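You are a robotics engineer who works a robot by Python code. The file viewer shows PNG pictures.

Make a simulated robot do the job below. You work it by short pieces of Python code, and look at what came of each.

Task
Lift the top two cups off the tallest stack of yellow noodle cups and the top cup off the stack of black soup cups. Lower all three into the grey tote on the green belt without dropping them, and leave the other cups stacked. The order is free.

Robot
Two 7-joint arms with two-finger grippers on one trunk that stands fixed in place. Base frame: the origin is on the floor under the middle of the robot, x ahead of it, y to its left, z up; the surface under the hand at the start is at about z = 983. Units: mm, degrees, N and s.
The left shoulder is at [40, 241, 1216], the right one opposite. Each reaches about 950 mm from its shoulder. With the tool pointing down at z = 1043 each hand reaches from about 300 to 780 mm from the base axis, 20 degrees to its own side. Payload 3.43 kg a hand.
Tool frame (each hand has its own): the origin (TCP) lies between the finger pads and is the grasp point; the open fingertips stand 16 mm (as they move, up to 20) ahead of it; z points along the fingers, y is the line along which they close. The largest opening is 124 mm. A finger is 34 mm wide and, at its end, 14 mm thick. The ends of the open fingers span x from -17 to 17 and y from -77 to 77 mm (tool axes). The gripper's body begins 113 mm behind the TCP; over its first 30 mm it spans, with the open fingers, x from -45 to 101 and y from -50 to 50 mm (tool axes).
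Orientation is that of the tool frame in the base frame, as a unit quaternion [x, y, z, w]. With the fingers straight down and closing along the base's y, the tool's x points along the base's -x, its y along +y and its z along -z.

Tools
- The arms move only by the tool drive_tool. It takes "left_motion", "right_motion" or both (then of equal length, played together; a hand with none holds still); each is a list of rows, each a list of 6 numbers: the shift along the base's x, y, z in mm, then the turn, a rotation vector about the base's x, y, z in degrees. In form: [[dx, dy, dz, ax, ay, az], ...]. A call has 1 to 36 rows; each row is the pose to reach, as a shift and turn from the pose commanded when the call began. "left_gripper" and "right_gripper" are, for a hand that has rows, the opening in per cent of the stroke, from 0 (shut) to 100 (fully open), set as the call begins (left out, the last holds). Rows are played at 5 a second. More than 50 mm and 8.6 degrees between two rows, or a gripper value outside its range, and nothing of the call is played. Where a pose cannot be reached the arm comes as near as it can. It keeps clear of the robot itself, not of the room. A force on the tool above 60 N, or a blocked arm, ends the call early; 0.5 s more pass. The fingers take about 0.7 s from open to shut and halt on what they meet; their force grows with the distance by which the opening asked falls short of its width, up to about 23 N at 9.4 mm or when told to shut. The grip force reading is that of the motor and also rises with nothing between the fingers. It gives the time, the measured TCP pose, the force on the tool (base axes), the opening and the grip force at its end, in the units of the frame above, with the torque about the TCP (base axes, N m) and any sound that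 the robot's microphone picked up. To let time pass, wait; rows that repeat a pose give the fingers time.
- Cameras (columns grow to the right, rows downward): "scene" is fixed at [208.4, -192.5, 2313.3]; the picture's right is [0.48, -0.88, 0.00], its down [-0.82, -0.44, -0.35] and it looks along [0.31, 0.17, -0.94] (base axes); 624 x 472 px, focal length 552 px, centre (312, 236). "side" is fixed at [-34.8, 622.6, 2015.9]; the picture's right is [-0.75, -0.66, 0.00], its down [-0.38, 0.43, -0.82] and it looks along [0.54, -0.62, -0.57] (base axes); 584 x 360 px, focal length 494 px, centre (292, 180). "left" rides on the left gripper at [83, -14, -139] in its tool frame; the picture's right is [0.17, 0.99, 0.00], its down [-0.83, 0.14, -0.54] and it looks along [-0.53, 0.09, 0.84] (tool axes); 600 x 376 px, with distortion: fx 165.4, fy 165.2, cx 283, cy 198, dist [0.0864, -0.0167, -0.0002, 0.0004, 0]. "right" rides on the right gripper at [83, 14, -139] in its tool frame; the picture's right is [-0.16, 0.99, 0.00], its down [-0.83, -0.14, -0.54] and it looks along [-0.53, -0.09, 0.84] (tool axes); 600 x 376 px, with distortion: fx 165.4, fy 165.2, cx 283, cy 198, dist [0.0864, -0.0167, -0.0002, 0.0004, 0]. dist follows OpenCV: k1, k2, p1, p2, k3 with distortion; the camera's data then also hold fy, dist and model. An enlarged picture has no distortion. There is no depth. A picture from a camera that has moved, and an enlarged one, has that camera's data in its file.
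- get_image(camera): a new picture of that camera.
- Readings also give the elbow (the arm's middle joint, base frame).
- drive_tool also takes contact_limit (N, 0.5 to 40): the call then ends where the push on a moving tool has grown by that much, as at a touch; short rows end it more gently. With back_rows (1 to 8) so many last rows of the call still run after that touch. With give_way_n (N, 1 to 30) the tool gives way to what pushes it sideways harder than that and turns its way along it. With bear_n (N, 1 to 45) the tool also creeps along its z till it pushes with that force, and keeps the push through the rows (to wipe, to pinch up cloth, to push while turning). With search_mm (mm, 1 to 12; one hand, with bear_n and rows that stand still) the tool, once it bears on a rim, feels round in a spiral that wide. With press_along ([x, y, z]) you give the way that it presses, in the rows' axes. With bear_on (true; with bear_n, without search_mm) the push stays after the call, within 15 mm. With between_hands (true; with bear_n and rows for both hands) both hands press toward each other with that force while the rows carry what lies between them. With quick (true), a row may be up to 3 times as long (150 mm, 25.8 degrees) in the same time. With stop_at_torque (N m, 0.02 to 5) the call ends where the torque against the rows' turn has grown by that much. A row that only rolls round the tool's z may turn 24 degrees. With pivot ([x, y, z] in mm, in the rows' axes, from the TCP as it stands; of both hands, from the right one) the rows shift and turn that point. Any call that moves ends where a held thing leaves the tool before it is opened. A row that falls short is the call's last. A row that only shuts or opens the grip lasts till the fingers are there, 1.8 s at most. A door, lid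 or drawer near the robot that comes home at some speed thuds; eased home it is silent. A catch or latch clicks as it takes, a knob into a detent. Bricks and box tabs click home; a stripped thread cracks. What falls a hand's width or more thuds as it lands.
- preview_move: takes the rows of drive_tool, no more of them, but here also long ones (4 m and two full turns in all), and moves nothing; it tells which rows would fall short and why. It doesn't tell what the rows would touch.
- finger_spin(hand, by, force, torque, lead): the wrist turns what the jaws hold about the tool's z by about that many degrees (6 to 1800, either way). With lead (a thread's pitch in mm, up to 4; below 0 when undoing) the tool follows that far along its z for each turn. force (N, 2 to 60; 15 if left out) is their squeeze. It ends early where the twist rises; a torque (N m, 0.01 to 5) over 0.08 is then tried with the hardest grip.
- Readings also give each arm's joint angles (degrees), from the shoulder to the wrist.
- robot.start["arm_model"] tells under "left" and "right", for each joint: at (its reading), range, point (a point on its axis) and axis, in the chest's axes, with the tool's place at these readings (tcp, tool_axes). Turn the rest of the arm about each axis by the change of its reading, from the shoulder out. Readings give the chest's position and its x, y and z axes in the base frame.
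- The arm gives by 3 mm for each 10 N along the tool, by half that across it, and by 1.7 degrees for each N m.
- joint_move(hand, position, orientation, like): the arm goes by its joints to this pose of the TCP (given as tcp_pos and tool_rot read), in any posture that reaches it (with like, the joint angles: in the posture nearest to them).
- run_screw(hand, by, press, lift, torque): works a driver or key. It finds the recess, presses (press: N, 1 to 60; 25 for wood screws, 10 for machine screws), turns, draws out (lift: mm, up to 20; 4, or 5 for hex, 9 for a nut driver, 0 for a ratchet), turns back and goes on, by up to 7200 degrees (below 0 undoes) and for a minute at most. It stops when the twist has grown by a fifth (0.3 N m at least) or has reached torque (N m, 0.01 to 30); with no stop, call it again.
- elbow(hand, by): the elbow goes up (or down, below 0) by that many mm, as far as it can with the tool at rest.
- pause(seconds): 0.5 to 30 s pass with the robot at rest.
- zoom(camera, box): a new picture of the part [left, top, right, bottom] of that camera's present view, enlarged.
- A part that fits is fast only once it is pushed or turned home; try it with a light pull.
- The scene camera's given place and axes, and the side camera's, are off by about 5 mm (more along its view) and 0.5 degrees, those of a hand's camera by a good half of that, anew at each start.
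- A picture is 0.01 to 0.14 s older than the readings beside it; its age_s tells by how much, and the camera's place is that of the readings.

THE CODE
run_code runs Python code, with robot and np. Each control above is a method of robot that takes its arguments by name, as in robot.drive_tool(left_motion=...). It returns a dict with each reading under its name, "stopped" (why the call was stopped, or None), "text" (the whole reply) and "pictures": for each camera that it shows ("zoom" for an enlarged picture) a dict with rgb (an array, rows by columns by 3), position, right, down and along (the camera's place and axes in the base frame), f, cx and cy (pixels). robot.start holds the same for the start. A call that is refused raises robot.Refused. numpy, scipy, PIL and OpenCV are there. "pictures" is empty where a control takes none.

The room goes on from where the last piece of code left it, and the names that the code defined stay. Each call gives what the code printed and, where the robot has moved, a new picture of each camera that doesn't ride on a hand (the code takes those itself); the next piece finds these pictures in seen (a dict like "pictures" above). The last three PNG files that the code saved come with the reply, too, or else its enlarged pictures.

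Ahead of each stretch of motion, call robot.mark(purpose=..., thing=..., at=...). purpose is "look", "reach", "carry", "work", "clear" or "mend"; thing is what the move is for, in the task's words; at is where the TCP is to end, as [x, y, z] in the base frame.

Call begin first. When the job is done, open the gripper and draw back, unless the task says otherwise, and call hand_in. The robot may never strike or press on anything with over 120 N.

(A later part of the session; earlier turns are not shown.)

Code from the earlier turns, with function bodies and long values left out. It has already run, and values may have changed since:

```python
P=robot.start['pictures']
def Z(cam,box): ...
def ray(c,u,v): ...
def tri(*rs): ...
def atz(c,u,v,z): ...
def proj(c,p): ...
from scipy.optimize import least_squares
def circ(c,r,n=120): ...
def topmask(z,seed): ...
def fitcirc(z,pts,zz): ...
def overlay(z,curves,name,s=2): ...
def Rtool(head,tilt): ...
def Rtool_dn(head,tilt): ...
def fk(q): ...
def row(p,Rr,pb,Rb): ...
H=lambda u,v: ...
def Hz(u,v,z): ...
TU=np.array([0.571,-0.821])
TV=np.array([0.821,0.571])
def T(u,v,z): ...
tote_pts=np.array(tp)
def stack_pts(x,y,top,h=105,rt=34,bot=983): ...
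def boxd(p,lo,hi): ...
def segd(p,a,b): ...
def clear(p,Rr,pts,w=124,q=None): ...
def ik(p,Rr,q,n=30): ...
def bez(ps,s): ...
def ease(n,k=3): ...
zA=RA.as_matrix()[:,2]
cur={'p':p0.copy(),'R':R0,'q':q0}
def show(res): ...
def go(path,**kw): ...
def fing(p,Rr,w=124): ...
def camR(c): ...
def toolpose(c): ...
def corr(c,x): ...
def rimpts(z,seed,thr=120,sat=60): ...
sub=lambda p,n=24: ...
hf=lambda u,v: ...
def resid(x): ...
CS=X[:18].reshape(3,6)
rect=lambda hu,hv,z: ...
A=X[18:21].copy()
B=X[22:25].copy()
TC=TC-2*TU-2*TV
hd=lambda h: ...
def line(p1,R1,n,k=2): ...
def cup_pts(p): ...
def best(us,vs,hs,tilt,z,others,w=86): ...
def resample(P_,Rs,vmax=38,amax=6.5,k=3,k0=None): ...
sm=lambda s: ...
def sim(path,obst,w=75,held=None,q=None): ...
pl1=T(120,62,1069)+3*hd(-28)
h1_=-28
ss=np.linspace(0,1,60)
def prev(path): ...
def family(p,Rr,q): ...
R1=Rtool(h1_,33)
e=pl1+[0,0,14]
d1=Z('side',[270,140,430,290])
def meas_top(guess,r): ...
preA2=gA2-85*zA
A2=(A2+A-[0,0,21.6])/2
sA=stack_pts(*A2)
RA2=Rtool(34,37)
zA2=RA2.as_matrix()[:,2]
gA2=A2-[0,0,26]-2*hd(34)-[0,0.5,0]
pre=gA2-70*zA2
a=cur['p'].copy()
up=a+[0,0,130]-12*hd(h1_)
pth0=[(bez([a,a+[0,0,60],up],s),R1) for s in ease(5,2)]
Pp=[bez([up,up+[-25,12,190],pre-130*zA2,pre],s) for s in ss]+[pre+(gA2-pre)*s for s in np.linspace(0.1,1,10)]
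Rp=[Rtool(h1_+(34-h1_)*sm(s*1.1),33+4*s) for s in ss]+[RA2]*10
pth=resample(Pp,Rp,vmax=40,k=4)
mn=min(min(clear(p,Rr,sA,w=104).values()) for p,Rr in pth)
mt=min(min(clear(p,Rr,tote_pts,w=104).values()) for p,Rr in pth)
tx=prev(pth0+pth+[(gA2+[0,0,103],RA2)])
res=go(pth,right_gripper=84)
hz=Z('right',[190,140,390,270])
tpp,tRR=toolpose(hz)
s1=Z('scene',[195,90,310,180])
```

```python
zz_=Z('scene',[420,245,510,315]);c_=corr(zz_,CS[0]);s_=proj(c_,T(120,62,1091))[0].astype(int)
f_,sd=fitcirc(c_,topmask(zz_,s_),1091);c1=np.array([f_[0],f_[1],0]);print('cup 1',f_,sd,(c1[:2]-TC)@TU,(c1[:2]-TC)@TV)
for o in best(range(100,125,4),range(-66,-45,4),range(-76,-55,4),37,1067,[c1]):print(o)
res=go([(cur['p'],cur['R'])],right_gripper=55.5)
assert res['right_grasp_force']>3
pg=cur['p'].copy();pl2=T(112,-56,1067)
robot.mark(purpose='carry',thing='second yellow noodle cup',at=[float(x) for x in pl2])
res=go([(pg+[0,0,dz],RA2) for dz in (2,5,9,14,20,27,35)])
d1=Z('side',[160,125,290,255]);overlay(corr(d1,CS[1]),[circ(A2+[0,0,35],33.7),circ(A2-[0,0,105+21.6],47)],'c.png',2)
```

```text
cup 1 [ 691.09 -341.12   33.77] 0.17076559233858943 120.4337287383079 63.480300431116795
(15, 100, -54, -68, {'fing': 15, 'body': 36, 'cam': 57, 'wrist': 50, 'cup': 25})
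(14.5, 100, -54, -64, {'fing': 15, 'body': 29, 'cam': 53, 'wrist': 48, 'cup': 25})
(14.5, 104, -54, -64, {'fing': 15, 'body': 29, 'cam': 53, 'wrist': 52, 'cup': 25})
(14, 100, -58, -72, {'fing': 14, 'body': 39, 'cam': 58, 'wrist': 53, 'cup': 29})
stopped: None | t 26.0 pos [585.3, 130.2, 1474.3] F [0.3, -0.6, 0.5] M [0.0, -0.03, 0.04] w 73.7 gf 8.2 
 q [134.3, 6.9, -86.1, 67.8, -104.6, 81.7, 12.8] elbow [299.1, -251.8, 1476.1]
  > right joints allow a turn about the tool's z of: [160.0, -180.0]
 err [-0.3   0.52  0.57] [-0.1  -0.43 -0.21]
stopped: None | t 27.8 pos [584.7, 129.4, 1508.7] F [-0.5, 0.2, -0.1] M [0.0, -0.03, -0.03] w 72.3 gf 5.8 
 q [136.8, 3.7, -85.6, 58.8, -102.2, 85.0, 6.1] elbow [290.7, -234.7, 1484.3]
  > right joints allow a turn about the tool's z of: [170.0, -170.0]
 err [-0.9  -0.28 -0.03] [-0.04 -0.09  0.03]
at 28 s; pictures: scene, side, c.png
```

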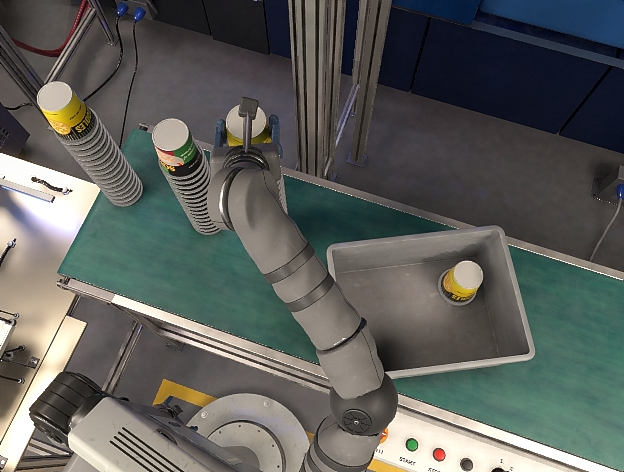

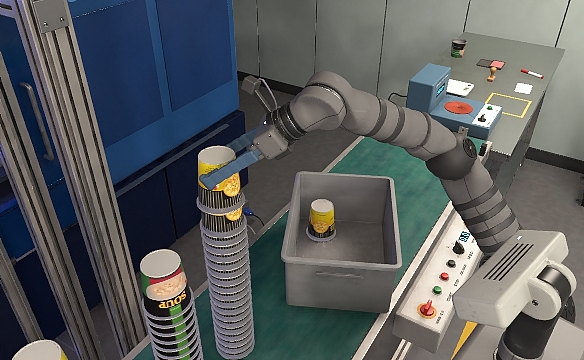

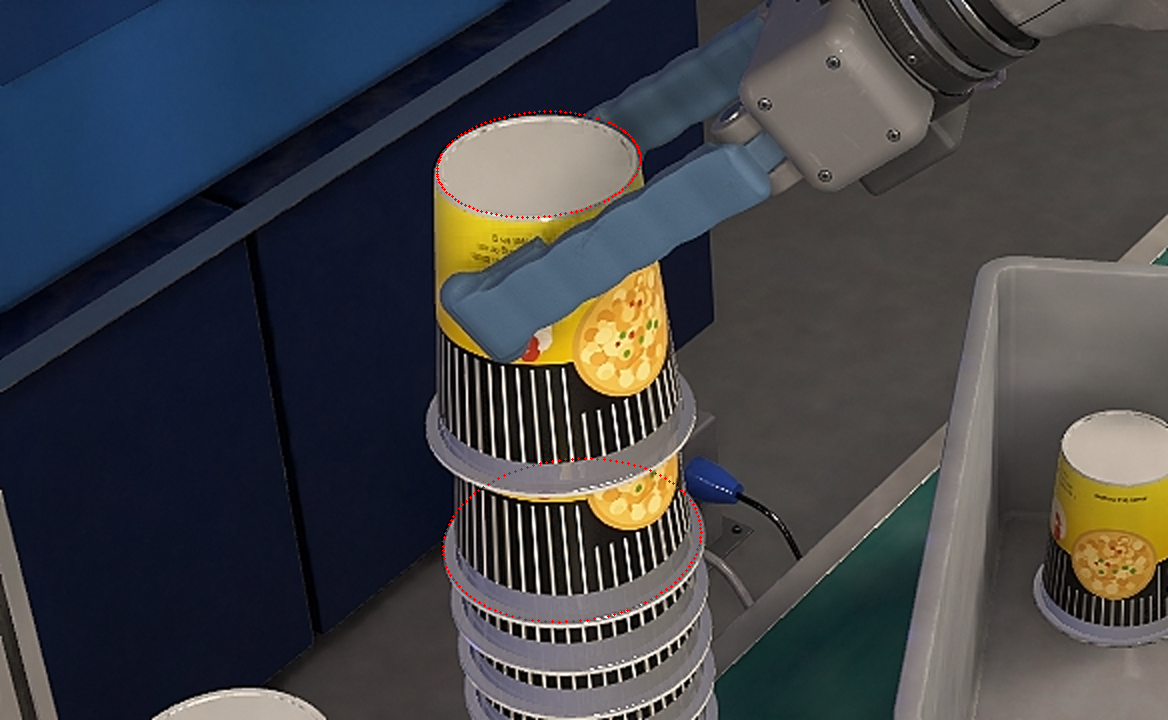

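```python
c2=T(116,-54,0);h2_=-64;R2=Rtool(h2_,37)
print(clear(T(116,-54,1066),R2,np.vstack([tote_pts,cup_pts(c1)]),w=86))
for t in (40,45):
    print(t,best(range(8,34,6),range(0,61,15),range(-55,-9,9),t,1060,[c1,c2])[:2])
pl2=T(116,-54,1066)
top=pg+[0,0,100];ab2=np.array([*(pl2-10*hd(h2_))[:2],1270])
pathc=[(pg+[0,0,dz],RA2) for dz in (44,58,74,89,100)]+resample([bez([top,top+[-10,-90,25],ab2+[30,0,270],ab2],s) for s in ss],[Rtool(34+(h2_-34)*sm(s),37) for s in ss],amax=7.5)
sA=stack_pts(A2[0],A2[1],A2[2]-21.6)
qq=sim(pathc+[(pl2+[0,0,dz],R2) for dz in (150,100,50,0)],np.vstack([sA,tote_pts]),held=81)
tx=prev(pathc+[(pl2+[0,0,100],R2),(pl2,R2)]);print(tx)
assert tx=='every row is in reach'
robot.mark(purpose='carry',thing='second yellow noodle cup',at=[float(x) for x in pl2])
res=go(pathc)
hz=Z('right',[170,120,410,290]);tpp,tRR=toolpose(hz);print(tpp)
overlay(corr(hz,CS[2]),[rect(186,136,1162),rect(184,134,986),circ(T(116,-54,986),47)],'a.png')
d1=Z('side',[280,110,450,250])
overlay(corr(d1,CS[1]),[circ(tpp+[0,0,24],33.7,40),circ(tpp-[0,0,81],47,40)],'c.png')
qq=sim([(pl2+[0,0,dz],R2) for dz in (150,100,50,0)],tote_pts,held=83);print(clear(pl2,R2,tote_pts,86,qq))
```

```text
{'fing': 12, 'body': 29, 'cam': 53, 'wrist': 59}
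40 [(12, 14, 60, -10, {'fing': 14, 'body': 24, 'cam': 95, 'wrist': 26, 'cup': 12}), (11.0, 8, 60, -10, {'fing': 14, 'body': 22, 'cam': 95, 'wrist': 25, 'cup': 18})]
45 [(14.0, 8, 60, -10, {'fing': 15, 'body': 28, 'cam': 87, 'wrist': 42, 'cup': 18}), (12.5, 14, 45, -19, {'fing': 27, 'body': 25, 'cam': 98, 'wrist': 34, 'cup': 14})]
[ 586.  130. 1518.] [ 137.    3.  -85.   56. -102.   86.    4.] 0.0 [ 287. -228. 1488.] fing 14 cup 0
[ 586.  130. 1532.] [ 138.    1.  -85.   52. -101.   87.    1.] 0.0 [ 282. -217. 1492.] fing 28 cup 0
[ 586.  130. 1548.] [ 140.   -1.  -85.   46. -100.   89.   -3.] 0.0 [ 276. -203. 1496.] fing 44 cup 0
[ 586.  130. 1563.] [141.  -4. -86.  40. -99.  91.  -7.] 0.0 [ 269. -187. 1499.] fing 59 cup 4
[ 586.  130. 1574.] [142.  -6. -86.  35. -99.  93. -10.] 0.0 [ 263. -172. 1500.] fing 70 cup 15
[ 585.  117. 1576.] [142.  -4. -86.  37. -99.  93. -10.] 0.0 [ 263. -185. 1503.] fing 73 cup 17
[ 584.   93. 1579.] [ 142.   -0.  -87.   42. -100.   94.   -7.] 0.0 [ 262. -208. 1507.] fing 75 cup 19
[ 584.   55. 1578.] [ 144.    4.  -89.   48. -102.   95.   -2.] 0.0 [ 257. -239. 1513.] fing 75 cup 19
[ 586.   18. 1576.] [ 145.    8.  -92.   54. -104.   96.    3.] 0.0 [ 250. -264. 1517.] fing 78 cup 37
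[ 587.  -19. 1571.] [ 147.   12.  -94.   58. -107.   98.    8.] 0.0 [ 242. -285. 1520.] fing 93 cup 71
[ 589.  -56. 1564.] [ 148.   14.  -98.   62. -110.  100.   12.] 0.0 [ 234. -303. 1522.] fing 117 cup 107
[ 591.  -93. 1556.] [ 150.   17. -101.   66. -112.  102.   16.] 0.0 [ 226. -318. 1523.] fing 147 cup 142
[ 592. -129. 1545.] [ 151.   19. -104.   69. -115.  104.   20.] 0.0 [ 220. -330. 1524.] fing 177 cup 177
[ 594. -164. 1533.] [ 152.   20. -108.   72. -118.  107.   24.] 0.0 [ 214. -341. 1524.] fing 205 cup 212
[ 596. -199. 1519.] [ 153.   22. -112.   74. -121.  109.   28.] 0.0 [ 210. -350. 1523.] body 220 cup 245
[ 597. -233. 1503.] [ 153.   23. -116.   76. -123.  111.   32.] 0.0 [ 208. -358. 1521.] body 228 cup 261
[ 598. -265. 1484.] [ 153.   24. -119.   78. -126.  114.   35.] 0.0 [ 208. -365. 1518.] upper 228 cup 246
[ 599. -296. 1462.] [ 153.   25. -123.   80. -128.  116.   39.] 0.0 [ 210. -373. 1514.] upper 228 cup 230
[ 599. -324. 1437.] [ 152.   26. -126.   82. -131.  117.   43.] 0.0 [ 214. -381. 1508.] upper 227 cup 211
[ 598. -348. 1409.] [ 151.   28. -129.   84. -133.  119.   48.] 0.0 [ 219. -389. 1501.] upper 226 cup 177
[ 597. -369. 1378.] [ 150.   29. -131.   87. -135.  120.   53.] 0.0 [ 225. -399. 1492.] fing 196 cup 142
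[ 595. -384. 1343.] [ 148.   31. -132.   90. -137.  120.   57.] 0.0 [ 231. -409. 1482.] fing 160 cup 106
[ 592. -393. 1307.] [ 146.   33. -133.   94. -138.  121.   63.] 0.0 [ 238. -420. 1470.] fing 123 cup 70
[ 589. -395. 1282.] [ 144.   34. -133.   97. -140.  120.   66.] 0.0 [ 242. -426. 1461.] fing 98 cup 50
[ 588. -396. 1270.] [ 144.   34. -134.   99. -140.  120.   68.] 0.2 [ 245. -430. 1456.] fing 86 cup 41
[ 592. -405. 1216.] [ 139.   37. -134.  102. -143.  118.   74.] 0.0 [ 259. -443. 1432.] fing 39 cup 23
[ 592. -405. 1166.] [ 134.   38. -134.  105. -146.  116.   80.] 0.0 [ 274. -448. 1410.] fing 23 cup 23
[ 592. -405. 1116.] [ 129.   38. -135.  107. -149.  115.   86.] 0.0 [ 289. -451. 1386.] fing 21 cup 23
[ 592. -405. 1066.] [ 123.   38. -135.  107. -152.  113.   91.] 0.0 [ 305. -451. 1360.] fing 21 cup 23
every row is in reach
stopped: None | t 33.3 pos [586.6, -396.6, 1269.8] F [0.3, -0.7, 0.5] M [0.02, 0.0, 0.01] w 72.3 gf 6.1 
 q [143.9, 34.0, -134.2, 98.4, -139.6, 119.9, 67.9] elbow [243.6, -428.5, 1456.6]
  > right joints allow a turn about the tool's z of: [120.0, -240.0]
 err [-1.13 -1.02 -0.2 ] [-0.14  0.2  -0.27]
[ 587.5  -397.18 1270.48]
[ 592. -405. 1216.] [ 139.   37. -135.  102. -143.  117.   74.] 0.0 [ 259. -442. 1433.] fing 39 cup 23
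[ 592. -405. 1166.] [ 134.   38. -135.  105. -146.  116.   80.] 0.0 [ 273. -447. 1412.] fing 23 cup 23
[ 592. -405. 1116.] [ 129.   38. -135.  107. -149.  114.   86.] 0.0 [ 289. -450. 1388.] fing 21 cup 23
[ 592. -405. 1066.] [ 123.   38. -136.  107. -152.  112.   92.] 0.0 [ 305. -450. 1362.] fing 21 cup 23
{'fing': 15, 'body': 29, 'cam': 53, 'wrist': 59, 'fore': 40, 'upper': 186}
at 33 s; pictures: scene, side, a.png, c.png
```

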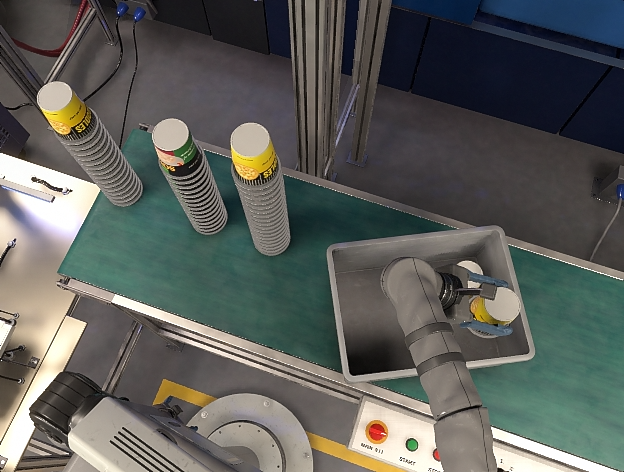

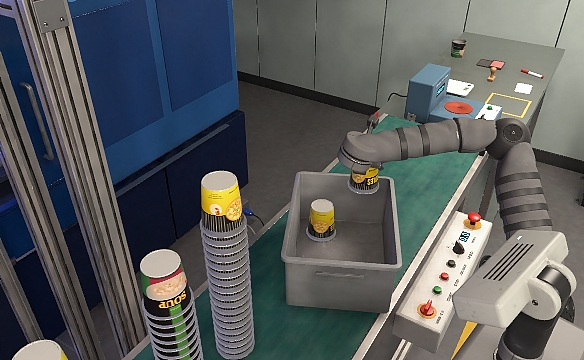

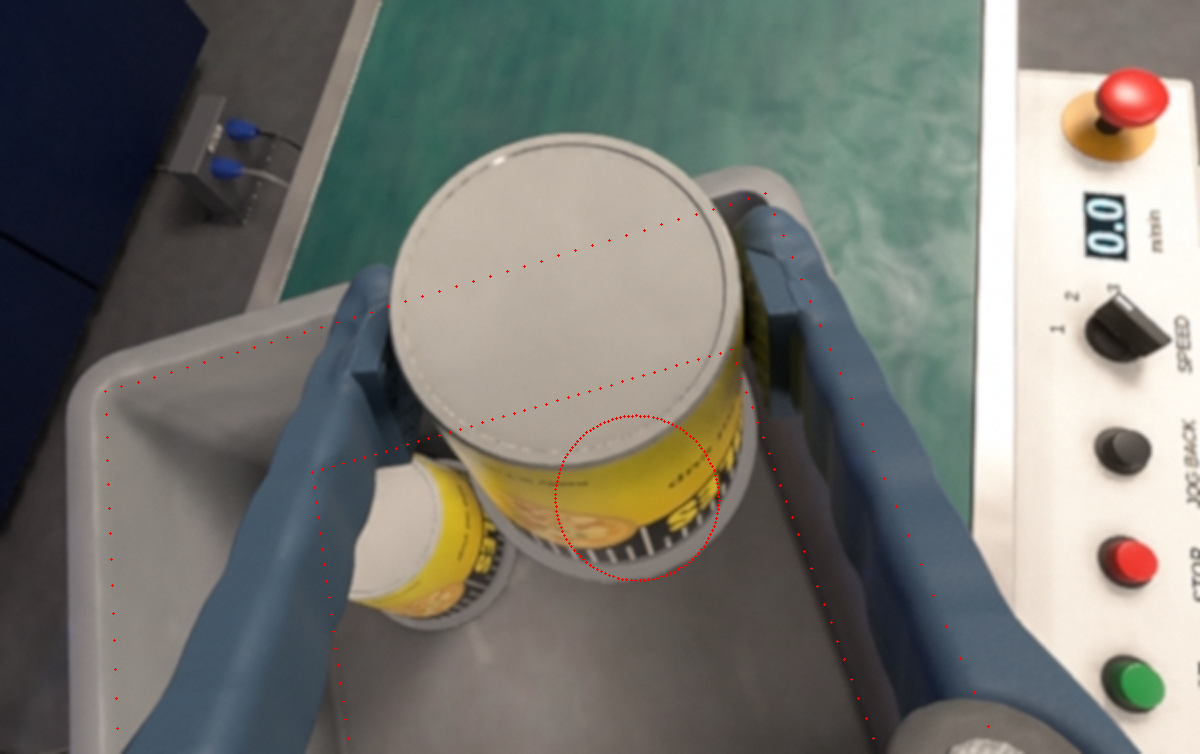

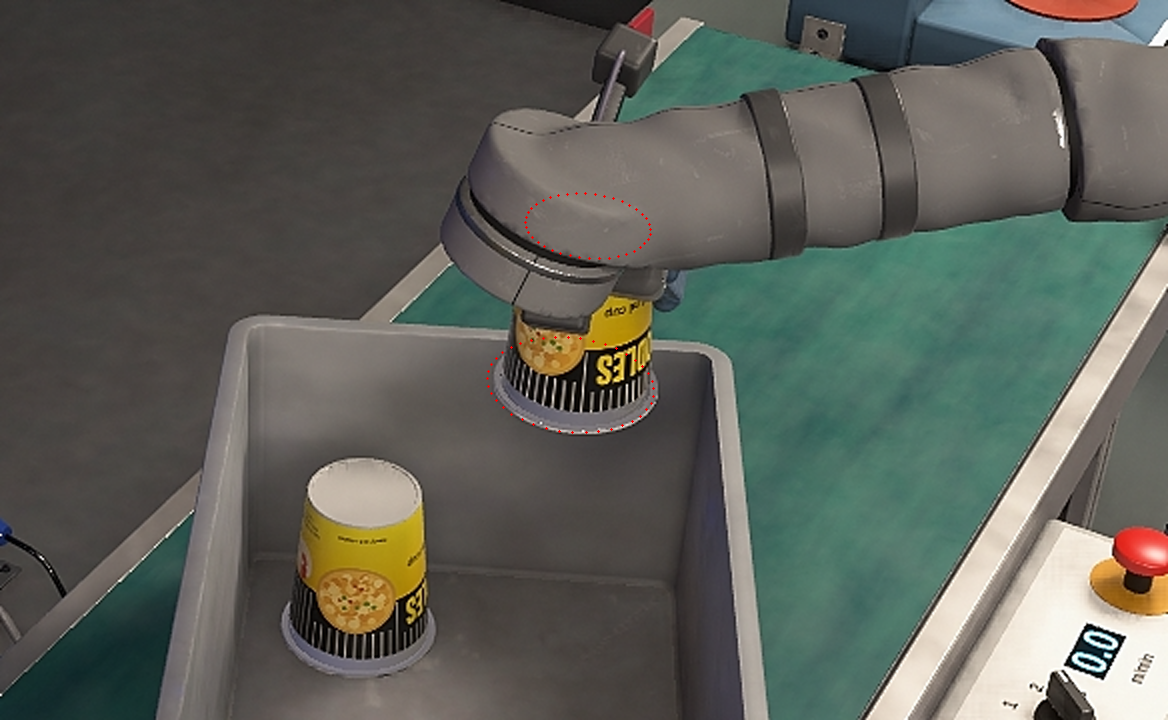

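```python
a=cur['p'].copy();e=pl2+[0,0,12]
res=go([(bez([a,pl2+[0,0,120],e],s),R2) for s in ease(8,3)])
if res['stopped'] is None and np.linalg.norm(res['right_force'])<3:
    res=go([(pl2+[0,0,dz],R2) for dz in (8,5,2,0,-2,-4,-6,-8)],contact_limit=2.5)
hz=Z('right',[170,120,410,290]);tpp,tRR=toolpose(hz);print(tpp)
overlay(corr(hz,CS[2]),[rect(184,134,986),circ(T(116,-54,986),47)],'a.png')
A3=meas_top(A2-[0,0,21.6],33.7);B1=meas_top(B,34.8)
```

```text
stopped: None | t 35.3 pos [591.3, -407.2, 1075.6] F [-0.1, -0.2, -0.3] M [0.0, 0.0, 0.0] w 72.3 gf 5.7 
 q [124.3, 38.3, -135.7, 107.0, -151.3, 113.2, 90.3] elbow [303.1, -452.9, 1368.3]
  > right joints allow a turn about the tool's z of: [90.0, -270.0]
 err [-0.82 -2.63 -2.4 ] [-0.14  0.2  -0.27]
stopped: stopped in row 6 (right hand): the force on the tool changed by as much as was asked; the commanded pose now lies on the row's line, as far along as the tool got | t 36.9 pos [591.6, -405.2, 1067.8] F [0.4, -0.8, 0.4] M [-0.01, -0.02, -0.03] w 72.3 gf 6.1 
 q [123.1, 38.1, -135.5, 106.8, -151.7, 112.9, 91.2] elbow [305.0, -449.7, 1361.2]
  > right joints allow a turn about the tool's z of: [90.0, -270.0]
  > stopped in row 6 (right hand): the force on the tool changed by as much as was asked; the commanded pose now lies on the row's line, as far along as the tool got
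 err [0. 0. 0.] [0. 0. 0.]
[ 593.66 -406.02 1067.61]
top [ 586.58  131.93 1476.02   33.99] rms 0.21365116567373232
top [ 559.87  301.71 1399.34   34.92] rms 0.26453131830440896
at 37 s; pictures: scene, side, a.png
```

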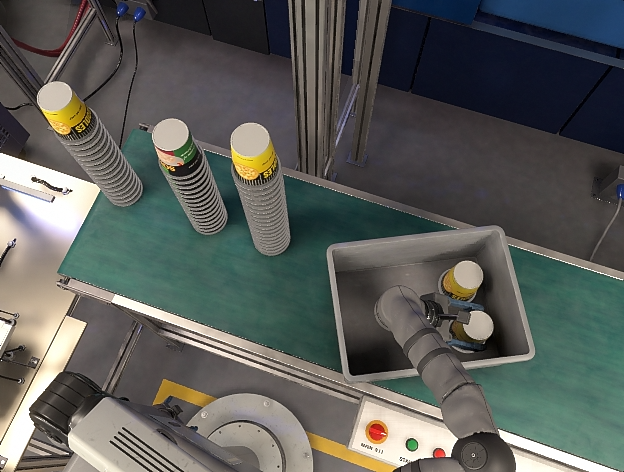

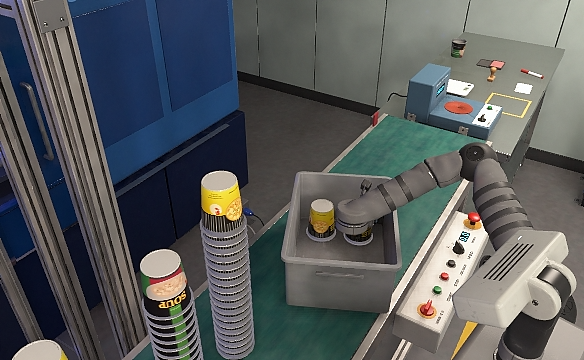

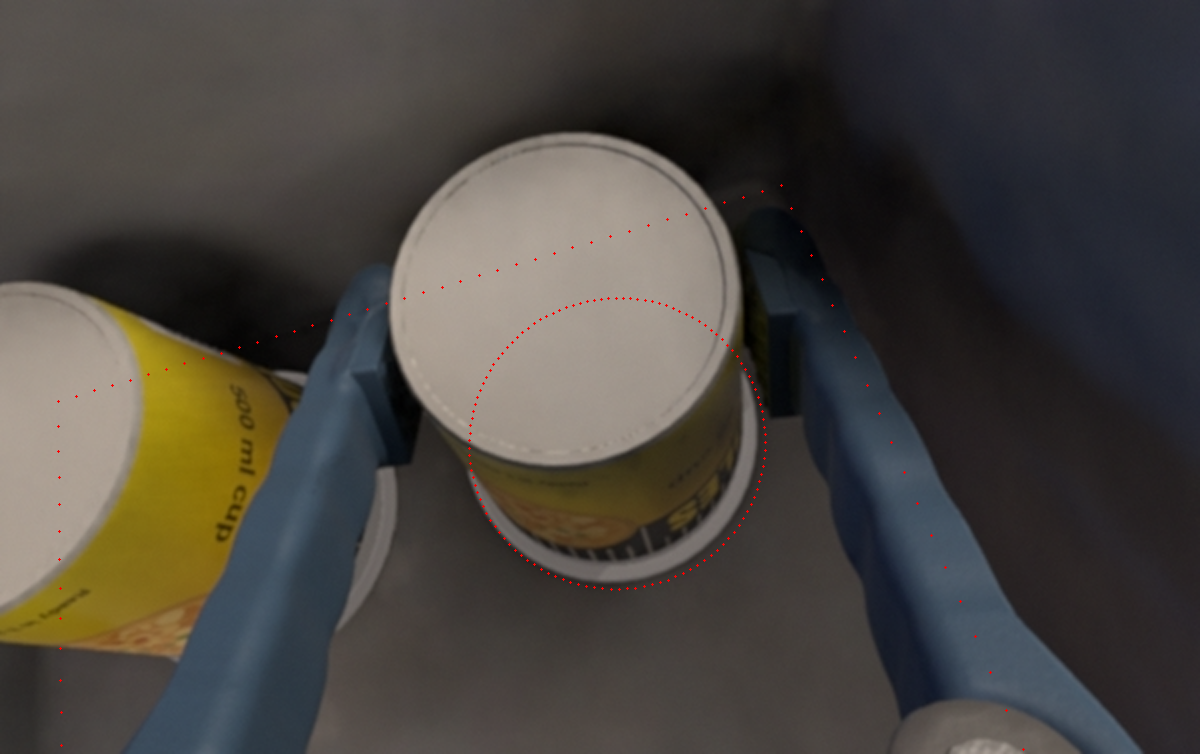

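```python
sA=stack_pts(A3[0],A3[1],1478);sB=stack_pts(*B,h=96,rt=35);sC=stack_pts(522,538,1418)
for h in (25,32,39):
  for t in (38,41,44):
    RB=Rtool(h,t);gB=B-[0,0,25]-2*hd(h)
    q,e=ik(gB,RB,[134,7,-86,68,-104,82,13],60);q2,e2=ik(gB+[0,0,90],RB,q,60)
    wr=gB+[0,0,90]-245*RB.as_matrix()[:,2]
    print(h,t,round(np.linalg.norm(wr-[40,-241,1216])),q.round(),q2.round(),round(e,1),round(e2,1),fk(q2)[2][3].round(),clear(gB,RB,sA,104,q),prev([(cur['p']+[0,0,200],cur['R']),(np.array([450,0,1500.]),Rtool(15,t)),(gB-90*RB.as_matrix()[:,2],RB),(gB,RB),(gB+[0,0,45],RB),(gB+[0,0,90],RB)]))
d1=Z('side',[110,240,220,350]);overlay(corr(d1,CS[1]),[circ(B,34.8)]+[circ(B-[0,0,95+21*i],46.5,60) for i in range(3)],'c.png')
```

```text
25 38 699 [ 133.  -20.  -92.   54. -112.   81.   33.] [ 139.  -23.  -89.   26. -105.   89.   11.] 0.0 84.9 [ 252.  -69. 1462.] {'fing': 45, 'body': 71, 'cam': 93, 'wrist': 126, 'fore': 136, 'upper': 272} right hand would fall short: row 4, 5, 6 (row 4: the arm would meet the robot's body; short by 35.0 mm and 0.0 degrees; no clear posture reaches the last pose from here; it does with the tool turned by [10.0, -7.0, 8.0] degrees about the base axes)
25 41 711 [ 133.  -21.  -92.   48. -109.   83.   27.] [ 140.  -23.  -91.   15. -102.   93.    3.] 0.0 99.5 [ 251.  -69. 1463.] {'fing': 45, 'body': 70, 'cam': 92, 'wrist': 124, 'fore': 133, 'upper': 269} right hand would fall short: row 3, 4, 5, 6 (row 3: the arm would meet the robot's body; short by 6.0 mm and 0.0 degrees; no clear posture reaches the last pose from here; it does with the tool turned by [22.0, -13.0, 16.0] degrees about the base axes)
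25 44 723 [ 133.  -23.  -91.   42. -107.   87.   22.] [ 139.  -23.  -91.    2. -103.  103.  -15.] 11.6 213.3 [ 252.  -69. 1462.] {'fing': 46, 'body': 69, 'cam': 92, 'wrist': 121, 'fore': 126, 'upper': 266} right hand would fall short: row 3, 4, 5, 6 (row 3: the arm would meet the robot's body; short by 22.0 mm and 1.0 degrees; no clear posture reaches the last pose from here; it does with the tool turned by [22.0, -13.0, 15.0] degrees about the base axes)
32 38 692 [ 131.  -16.  -89.   57. -111.   77.   29.] [ 137.  -23.  -87.   30. -103.   85.    7.] 0.1 31.0 [ 259.  -70. 1456.] {'fing': 45, 'body': 59, 'cam': 84, 'wrist': 109, 'fore': 120, 'upper': 273} right hand would fall short: row 5, 6 (row 5: the arm would meet the robot's body; short by 23.0 mm and 0.0 degrees; no clear posture reaches the last pose from here; it does with the tool turned by [11.0, -6.0, 8.0] degrees about the base axes)
32 41 704 [ 131.  -18.  -89.   52. -108.   80.   23.] [138. -23. -89.  18. -99.  90.  -2.] 0.1 65.8 [ 256.  -69. 1459.] {'fing': 46, 'body': 59, 'cam': 84, 'wrist': 107, 'fore': 118, 'upper': 269} right hand would fall short: row 4, 5, 6 (row 4: the arm would meet the robot's body; short by 9.0 mm and 0.0 degrees; no clear posture reaches the last pose from here; it does with the tool turned by [12.0, -5.0, 8.0] degrees about the base axes)
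32 44 716 [ 131.  -20.  -89.   46. -105.   83.   18.] [ 139.  -23.  -89.    2. -100.  102.  -23.] 0.0 189.9 [ 253.  -69. 1461.] {'fing': 47, 'body': 58, 'cam': 85, 'wrist': 106, 'fore': 116, 'upper': 265} right hand would fall short: row 4, 5, 6 (row 4: the arm would meet the robot's body; short by 44.0 mm and 0.0 degrees; no clear posture reaches the last pose from here; it does with the tool turned by [24.0, -10.0, 15.0] degrees about the base axes)
39 38 687 [ 128.  -13.  -87.   59. -108.   73.   23.] [ 135.  -22.  -84.   34. -101.   82.    3.] 0.0 0.1 [ 270.  -77. 1451.] {'fing': 44, 'body': 47, 'cam': 76, 'wrist': 91, 'fore': 103, 'upper': 273} right hand would fall short: row 6 (row 6: the arm would meet the robot's body; short by 34.0 mm and 0.0 degrees; no clear posture reaches the last pose from here; it does with the tool turned by [12.0, -4.0, 8.0] degrees about the base axes)
39 41 699 [ 129.  -15.  -87.   54. -106.   77.   17.] [137. -23. -86.  23. -97.  87.  -6.] 0.0 53.1 [ 262.  -70. 1453.] {'fing': 45, 'body': 47, 'cam': 77, 'wrist': 90, 'fore': 101, 'upper': 268} right hand would fall short: row 5, 6 (row 5: the arm would meet the robot's body; short by 12.0 mm and 0.0 degrees; no clear posture reaches the last pose from here; it does with the tool turned by [12.0, -4.0, 8.0] degrees about the base axes)
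39 44 712 [ 129.  -17.  -87.   49. -103.   80.   12.] [138. -23. -86.   2. -97. 100. -29.] 0.2 170.2 [ 255.  -70. 1460.] {'fing': 46, 'body': 47, 'cam': 78, 'wrist': 89, 'fore': 100, 'upper': 264} right hand would fall short: row 5, 6 (row 5: the arm would meet the robot's body; short by 41.0 mm and 0.0 degrees; no clear posture reaches the last pose from here; it does with the tool turned by [9.0, -12.0, 0.0] degrees about the base axes)
at 37 s; pictures: scene, side, c.png
```

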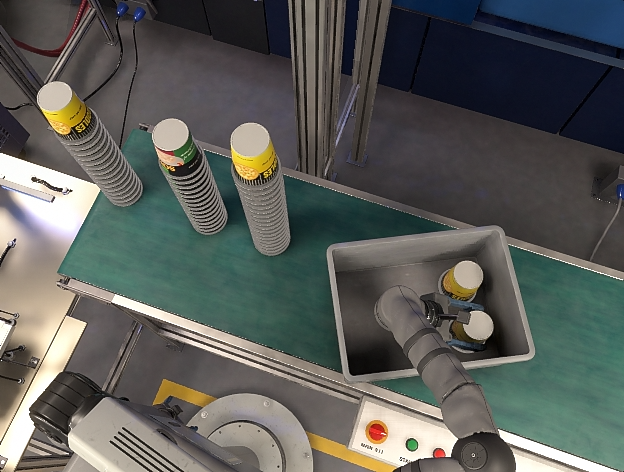

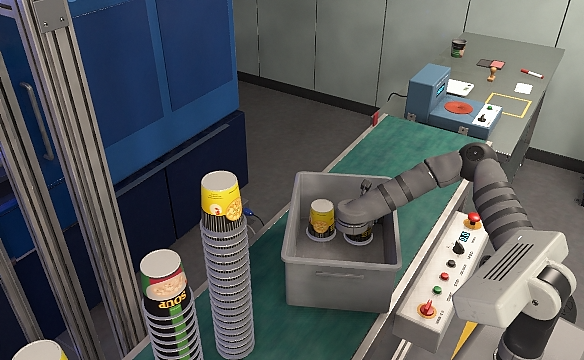

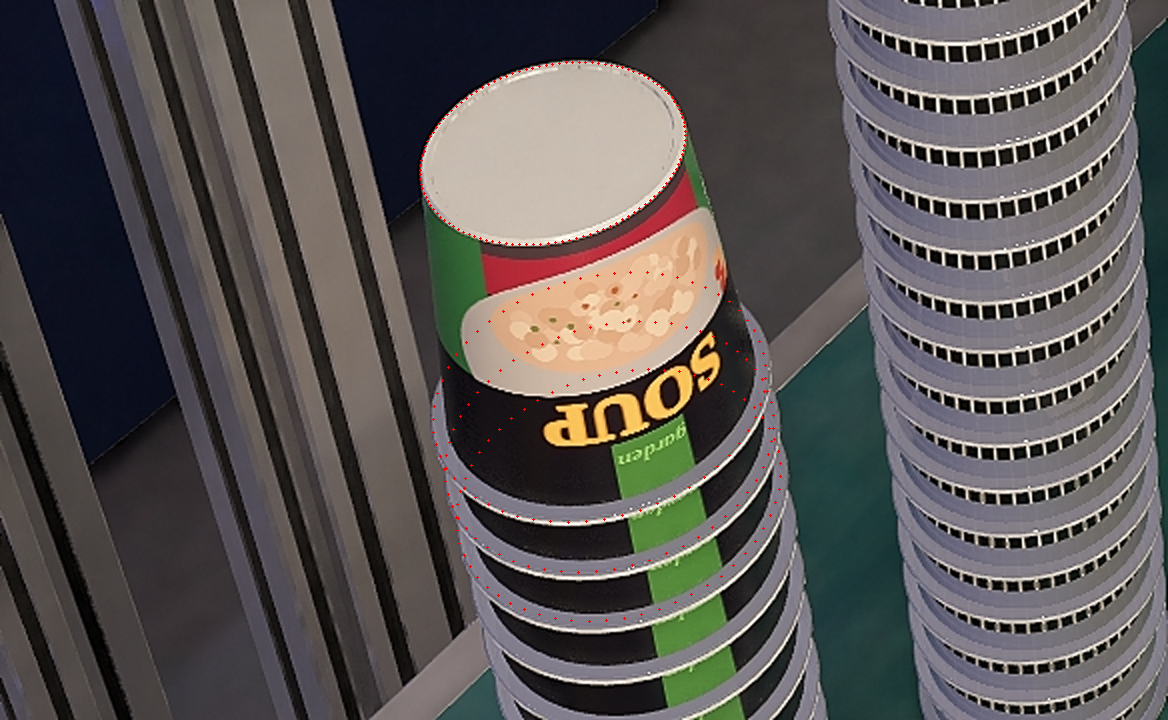

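```python
for h in (40,45,50):
  for t in (24,28,31,34,37):
    RB=Rtool(h,t);gB=B-[0,0,25]-2*hd(h)
    q,e=ik(gB,RB,[134,7,-86,68,-104,82,13],60);q2,e2=ik(gB+[0,0,88],RB,q,60)
    print(h,t,q2.round(),round(e2,1),clear(gB,RB,sA,104,q),prev([(cur['p']+[0,0,200],cur['R']),(np.array([450,0,1500.]),Rtool(15,t)),(gB-90*RB.as_matrix()[:,2],RB),(gB,RB),(gB+[0,0,45],RB),(gB+[0,0,88],RB)])[:125])
```

```text
40 24 [ 131.  -10.  -84.   62. -114.   65.   30.] 0.0 {'fing': 39, 'body': 47, 'cam': 71, 'wrist': 99, 'fore': 112, 'upper': 289} every row is in reach
40 28 [ 132.  -12.  -84.   56. -110.   69.   23.] 0.1 {'fing': 40, 'body': 46, 'cam': 72, 'wrist': 96, 'fore': 108, 'upper': 286} every row is in reach
40 31 [ 133.  -14.  -83.   51. -107.   72.   17.] 0.2 {'fing': 41, 'body': 46, 'cam': 73, 'wrist': 93, 'fore': 105, 'upper': 282} every row is in reach
40 34 [ 133.  -17.  -83.   45. -104.   76.   11.] 0.0 {'fing': 42, 'body': 45, 'cam': 73, 'wrist': 91, 'fore': 103, 'upper': 278} every row is in reach
40 37 [ 134.  -20.  -83.   38. -102.   80.    5.] 0.0 {'fing': 43, 'body': 45, 'cam': 74, 'wrist': 89, 'fore': 101, 'upper': 274} right hand would fall short: row 6 (row 6: the arm would meet the robot's body; short by 22.0 mm and 0.0 degrees; no clear po
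45 24 [ 129.   -8.  -82.   63. -112.   62.   25.] 0.0 {'fing': 34, 'body': 36, 'cam': 64, 'wrist': 85, 'fore': 97, 'upper': 290} every row is in reach
45 28 [ 130.  -10.  -82.   57. -107.   67.   18.] 0.0 {'fing': 35, 'body': 36, 'cam': 64, 'wrist': 82, 'fore': 94, 'upper': 286} every row is in reach
45 31 [ 131.  -12.  -81.   52. -105.   70.   12.] 0.1 {'fing': 36, 'body': 36, 'cam': 65, 'wrist': 79, 'fore': 91, 'upper': 282} every row is in reach
45 34 [ 132.  -15.  -81.   46. -102.   74.    6.] 0.0 {'fing': 37, 'body': 36, 'cam': 66, 'wrist': 77, 'fore': 89, 'upper': 278} every row is in reach
45 37 [ 133.  -18.  -81.   39. -100.   79.    0.] 0.0 {'fing': 38, 'body': 36, 'cam': 67, 'wrist': 76, 'fore': 87, 'upper': 274} right hand would fall short: row 6 (row 6: the arm would meet the robot's body; short by 11.0 mm and 0.0 degrees; no clear po
50 24 [ 127.   -7.  -80.   62. -108.   60.   18.] 0.0 {'fing': 28, 'body': 25, 'cam': 55, 'wrist': 70, 'fore': 82, 'upper': 291} every row is in reach
50 28 [ 128.   -9.  -79.   57. -104.   65.   11.] 0.0 {'fing': 29, 'body': 25, 'cam': 56, 'wrist': 67, 'fore': 79, 'upper': 286} every row is in reach
50 31 [ 129.  -11.  -79.   52. -102.   69.    6.] 0.1 {'fing': 31, 'body': 25, 'cam': 57, 'wrist': 65, 'fore': 76, 'upper': 282} every row is in reach
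50 34 [ 130.  -14.  -79.   46. -100.   73.    0.] 0.0 {'fing': 32, 'body': 25, 'cam': 58, 'wrist': 63, 'fore': 75, 'upper': 277} every row is in reach
50 37 [131. -17. -80.  39. -97.  78.  -6.] 0.0 {'fing': 33, 'body': 25, 'cam': 60, 'wrist': 62, 'fore': 74, 'upper': 272} every row is in reach
at 37 s; pictures: scene, side
```

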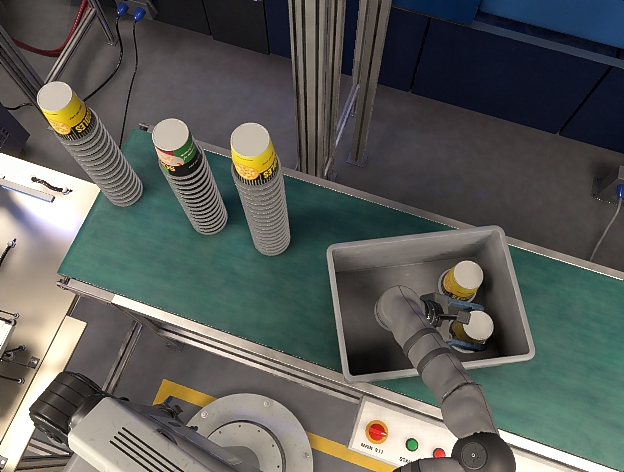

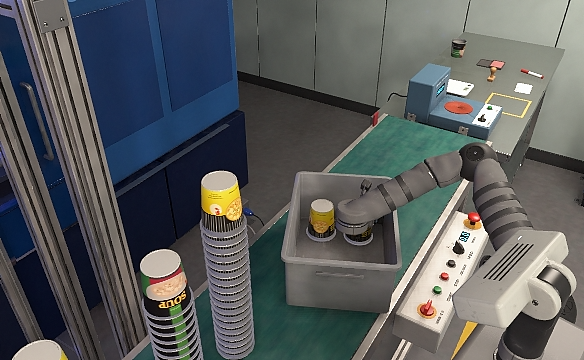

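```python
hB_,tB=44,34
RB=Rtool(hB_,tB);zB=RB.as_matrix()[:,2];gB=B-[0,0,24]-1.5*hd(hB_);preB=gB-70*zB
a=cur['p'].copy();up=a+[0,0,130]-10*hd(h2_)
pth0=[(bez([a,a+[0,0,60],up],s),R2) for s in ease(5,2)]
Pp=[bez([up,up+[-10,20,200],[420,-130,1450],[330,110,1490],preB-110*zB+[-15,15,-20],preB],s) for s in ss]
Rp=[Rtool(h2_+(hB_-h2_)*sm(s*1.15),37+(tB-37)*s) for s in ss]
pthB=resample(Pp,Rp,vmax=42,amax=7.5,k=3)
finB=[(preB+(gB-preB)*s,RB) for s in ease(6,2)]
obst=np.vstack([sA,sB,tote_pts])
qg=sim(pth0+pthB+finB,obst,w=104)
print(prev(pth0+pthB+finB+[(gB+[0,0,88],RB)]))
def carryB(pl,h,t,g=None):
    g=gB if g is None else g
    top=g+[0,0,88];ab=np.array([*(pl-8*hd(h))[:2],1262])
    return [(g+[0,0,dz],RB) for dz in (44,58,74,88)]+resample([bez([top,top+[-90,-40,10],[350,170,1480],[400,-60,1460],ab+[0,0,190],ab],s) for s in ss],[Rtool(hB_+(h-hB_)*sm((s-.35)/.65),tB+(t-tB)*sm((s-.35)/.65)) for s in ss],amax=7.5)
tob=np.vstack([tote_pts,cup_pts(c1),cup_pts(c2)])
for (u,v,h,t) in ((-116,50,95,34),(-116,52,103,34),(-116,54,110,34),(-116,56,118,34),(-116,52,103,40),(10,60,-12,34),(10,60,-12,44)):
    pl=T(u,v,1059);q=qg;em=0
    for p,Rr in carryB(pl,h,t)+[(pl+[0,0,dz],Rtool(h,t)) for dz in (150,100,50,0)]:
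        q,e=ik(p,Rr,q);em=max(em,e)
    print(u,v,h,t,q.round(),round(em,1),fk(q)[2][3].round(),clear(pl,Rtool(h,t),tob,86,q))
```

```text
[ 592. -405. 1083.] [ 125.   38. -135.  107. -151.  113.   90.] 0.0 [ 299. -452. 1370.] fing 6 cup 
[ 591. -404. 1114.] [ 129.   38. -135.  107. -149.  115.   86.] 0.0 [ 290. -451. 1387.] fing 6 cup 
[ 590. -402. 1147.] [ 132.   38. -135.  106. -147.  116.   83.] 0.0 [ 280. -448. 1403.] fing 6 cup 
[ 588. -398. 1180.] [ 136.   37. -134.  105. -145.  117.   79.] 0.0 [ 270. -444. 1419.] fing 14 cup 
[ 587. -396. 1198.] [ 137.   36. -134.  104. -144.  118.   77.] 0.0 [ 265. -441. 1428.] fing 18 cup 
[ 586. -394. 1211.] [ 139.   36. -134.  104. -143.  118.   76.] 0.2 [ 260. -439. 1434.] fing 27 cup 
[ 583. -388. 1237.] [ 141.   35. -134.  103. -142.  119.   73.] 0.0 [ 252. -434. 1446.] fing 51 cup 
[ 573. -372. 1274.] [ 145.   34. -132.  103. -139.  121.   69.] 0.0 [ 237. -428. 1464.] fing 86 cup 
[ 560. -350. 1305.] [ 149.   33. -130.  104. -137.  121.   65.] 0.0 [ 222. -422. 1480.] fing 117 cup 
[ 546. -323. 1332.] [ 152.   32. -128.  106. -135.  122.   63.] 0.0 [ 207. -417. 1492.] fing 145 cup 
[ 529. -294. 1355.] [ 155.   32. -124.  107. -133.  122.   60.] 0.0 [ 194. -413. 1502.] fing 168 cup 
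[ 513. -262. 1374.] [ 157.   31. -120.  109. -130.  121.   58.] 0.0 [ 183. -409. 1510.] fing 188 cup 
[ 497. -228. 1391.] [ 158.   31. -116.  110. -127.  120.   56.] 0.0 [ 175. -405. 1516.] fing 206 cup 
[ 481. -193. 1405.] [ 159.   30. -111.  110. -124.  119.   54.] 0.0 [ 171. -401. 1520.] fing 218 cup 
[ 466. -158. 1418.] [ 159.   29. -106.  111. -122.  117.   52.] 0.0 [ 169. -395. 1524.] fing 196 cup 
[ 452. -121. 1428.] [ 158.   28. -102.  110. -119.  114.   51.] 0.0 [ 172. -389. 1526.] fing 175 cup 
[ 440.  -84. 1437.] [ 157.   27.  -97.  110. -117.  111.   49.] 0.0 [ 177. -381. 1527.] fing 152 cup 
[ 430.  -48. 1444.] [ 155.   26.  -93.  108. -115.  108.   48.] 0.0 [ 185. -372. 1527.] fing 135 cup 
[ 422.  -12. 1450.] [ 153.   24.  -89.  107. -113.  104.   46.] 0.0 [ 196. -362. 1526.] fing 127 cup 
[ 417.   25. 1454.] [ 151.   22.  -86.  105. -112.  100.   45.] 0.0 [ 210. -350. 1523.] fing 129 cup 
[ 414.   62. 1457.] [ 148.   20.  -83.  103. -111.   96.   42.] 0.0 [ 226. -336. 1519.] fing 132 cup 
[ 416.  100. 1457.] [ 145.   17.  -81.  100. -110.   91.   40.] 0.0 [ 244. -319. 1512.] fing 103 cup 
[ 423.  140. 1456.] [ 141.   14.  -79.   97. -109.   86.   36.] 0.0 [ 265. -298. 1501.] fing 72 cup 
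[ 437.  178. 1450.] [ 137.   10.  -78.   92. -109.   82.   32.] 0.0 [ 284. -274. 1489.] fing 50 cup 
[ 458.  211. 1442.] [ 134.    6.  -79.   87. -109.   78.   29.] 0.0 [ 298. -246. 1478.] fing 43 cup 
[ 486.  239. 1430.] [ 132.    1.  -80.   81. -110.   76.   28.] 0.0 [ 308. -219. 1466.] fing 32 cup 
[ 506.  254. 1420.] [ 130.   -1.  -81.   77. -111.   74.   26.] 0.0 [ 315. -202. 1457.] fing 27 cup 
[ 517.  261. 1415.] [ 129.   -2.  -82.   75. -111.   73.   26.] 0.0 [ 319. -195. 1451.] fing 26 cup 
[ 521.  265. 1411.] [ 129.   -3.  -82.   74. -111.   73.   26.] 0.1 [ 320. -191. 1448.] fing 27 cup 
[ 529.  273. 1403.] [ 128.   -4.  -83.   72. -111.   72.   25.] 0.0 [ 323. -182. 1443.] fing 20 cup 
[ 538.  281. 1395.] [ 127.   -6.  -83.   70. -112.   71.   25.] 0.0 [ 326. -174. 1437.] fing 17 cup 
[ 546.  289. 1387.] [ 126.   -7.  -84.   69. -112.   70.   25.] 0.0 [ 329. -165. 1431.] fing 15 cup 
[ 554.  297. 1380.] [ 125.   -9.  -84.   66. -112.   69.   24.] 0.0 [ 331. -156. 1424.] fing 13 cup 
[ 559.  301. 1376.] [ 125.   -9.  -84.   65. -112.   69.   24.] 0.1 [ 332. -151. 1421.] fing 11 cup 
every row is in reach
-116 50 95 34 [ 77.  54. -74.  91. -71.  81. -91.] 0.2 [ 273. -522. 1170.] {'fing': 19, 'body': 34, 'cam': 81, 'wrist': 32, 'fore': -31, 'upper': 171}
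-116 52 103 34 [  78.   50.  -75.   84.  -72.   92. -102.] 0.2 [ 295. -502. 1172.] {'fing': 21, 'body': 35, 'cam': 70, 'wrist': 44, 'fore': -32, 'upper': 142}
-116 54 110 34 [  80.   46.  -77.   77.  -74.  101. -112.] 0.2 [ 315. -483. 1176.] {'fing': 18, 'body': 36, 'cam': 60, 'wrist': 47, 'fore': -32, 'upper': 115}
-116 56 118 34 [  83.   41.  -80.   69.  -78.  112. -125.] 0.2 [ 336. -457. 1183.] {'fing': 12, 'body': 23, 'cam': 48, 'wrist': 41, 'fore': -30, 'upper': 83}
-116 52 103 40 [ 83.  50. -79.  85. -76.  92. -99.] 0.2 [ 299. -501. 1189.] {'fing': 21, 'body': 51, 'cam': 67, 'wrist': 67, 'fore': -14, 'upper': 139}
10 60 -12 34 [ 120.   44. -130.  123. -164.   82.   85.] 12.0 [ 291. -480. 1339.] {'fing': 16, 'body': 13, 'cam': 87, 'wrist': -1, 'fore': 0, 'upper': 193}
10 60 -12 44 [ 112.   49. -114.  118. -153.   85.   66.] 0.2 [ 289. -498. 1301.] {'fing': 16, 'body': 24, 'cam': 89, 'wrist': 35, 'fore': 26, 'upper': 185}
at 37 s; pictures: scene, side
```

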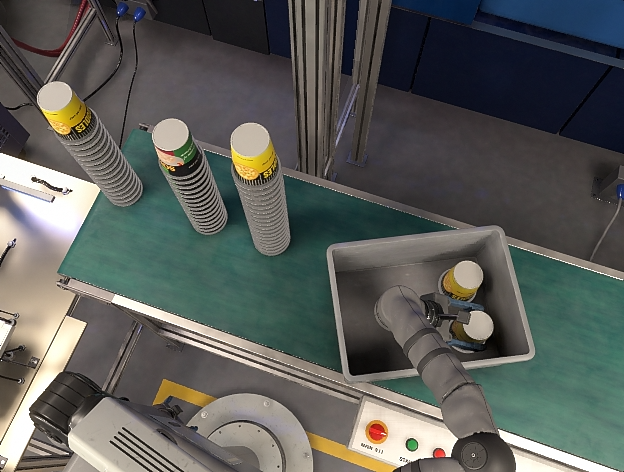

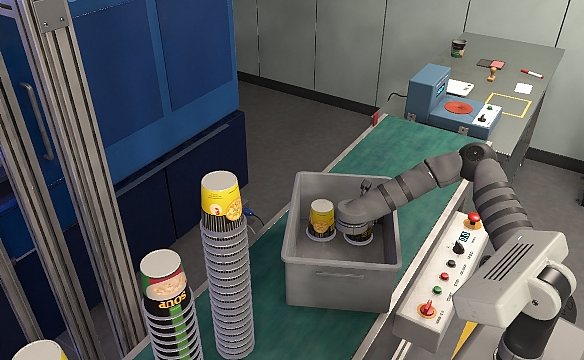

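```python
Pp2=Pp+[preB+(gB-preB)*s for s in np.linspace(0.1,1,10)];Rp2=Rp+[RB]*10
pthB=resample(Pp2,Rp2,vmax=40,amax=7.5,k=5)
tx=prev(pth0[-1:]+pthB+[(gB+[0,0,88],RB)]);print(len(pthB),tx,min(min(clear(p,Rr,sA,w=104).values()) for p,Rr in pthB))
assert tx=='every row is in reach'
robot.mark(purpose='clear',thing='second yellow noodle cup',at=[float(x) for x in up])
res=go([(cur['p'],cur['R'])],right_gripper=69)
assert res['right_width']>82
res=go(pth0)
assert res['stopped'] is None
robot.mark(purpose='reach',thing='top cup of the stack of black soup cups',at=[float(x) for x in gB])
res=go(pthB,right_gripper=84)
hz=Z('right',[190,140,390,270]);tpp,tRR=toolpose(hz)
print('cup axis in tool',tRR.inv().apply(B-[0,0,24]-tpp),tpp)
overlay(corr(hz,CS[2]),[circ(B,34.8)],'a.png')
s1=Z('scene',[125,95,285,215]);overlay(corr(s1,CS[0]),[circ(B,34.8)],'b.png',1)
d1=Z('side',[110,190,270,330]);overlay(corr(d1,CS[1]),[circ(B,34.8)],'c.png',1)
```

```text
27 every row is in reach 27
stopped: None | t 37.7 pos [591.5, -405.3, 1067.8] F [0.1, -0.4, -0.9] M [-0.01, 0.0, 0.0] w 85.7 gf 0.2 
 q [123.1, 38.1, -135.5, 106.8, -151.7, 112.9, 91.2] elbow [305.0, -449.7, 1361.2]
  > right joints allow a turn about the tool's z of: [90.0, -270.0]
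 err [-0.1 -0.1  0. ] [0. 0. 0.]
stopped: None | t 39.3 pos [589.9, -398.5, 1198.2] F [-0.4, 0.1, -0.7] M [0.0, -0.03, -0.01] w 85.7 gf 0.1 
 q [137.1, 36.7, -134.0, 104.0, -144.3, 118.0, 76.8] elbow [265.4, -442.3, 1427.3]
  > right joints allow a turn about the tool's z of: [110.0, -250.0]
 err [ 2.68 -2.29  0.4 ] [-0.09 -0.01  0.02]
stopped: None | t 45.2 pos [560.7, 299.6, 1373.6] F [0.3, 0.2, -0.5] M [-0.02, -0.02, -0.02] w 103.7 gf 0.1 
 q [123.5, -9.3, -82.9, 65.1, -113.8, 69.5, 22.7] elbow [333.7, -150.4, 1417.3]
  > right joints allow a turn about the tool's z of: [170.0, -190.0]
 err [ 2.06 -1.3  -2.02] [-0.13 -0.12  0.38]
cup axis in tool [-0.24 -3.14 -2.4 ] [ 563.43  301.16 1374.49]
at 45 s; pictures: scene, side, a.png, b.png, c.png
```

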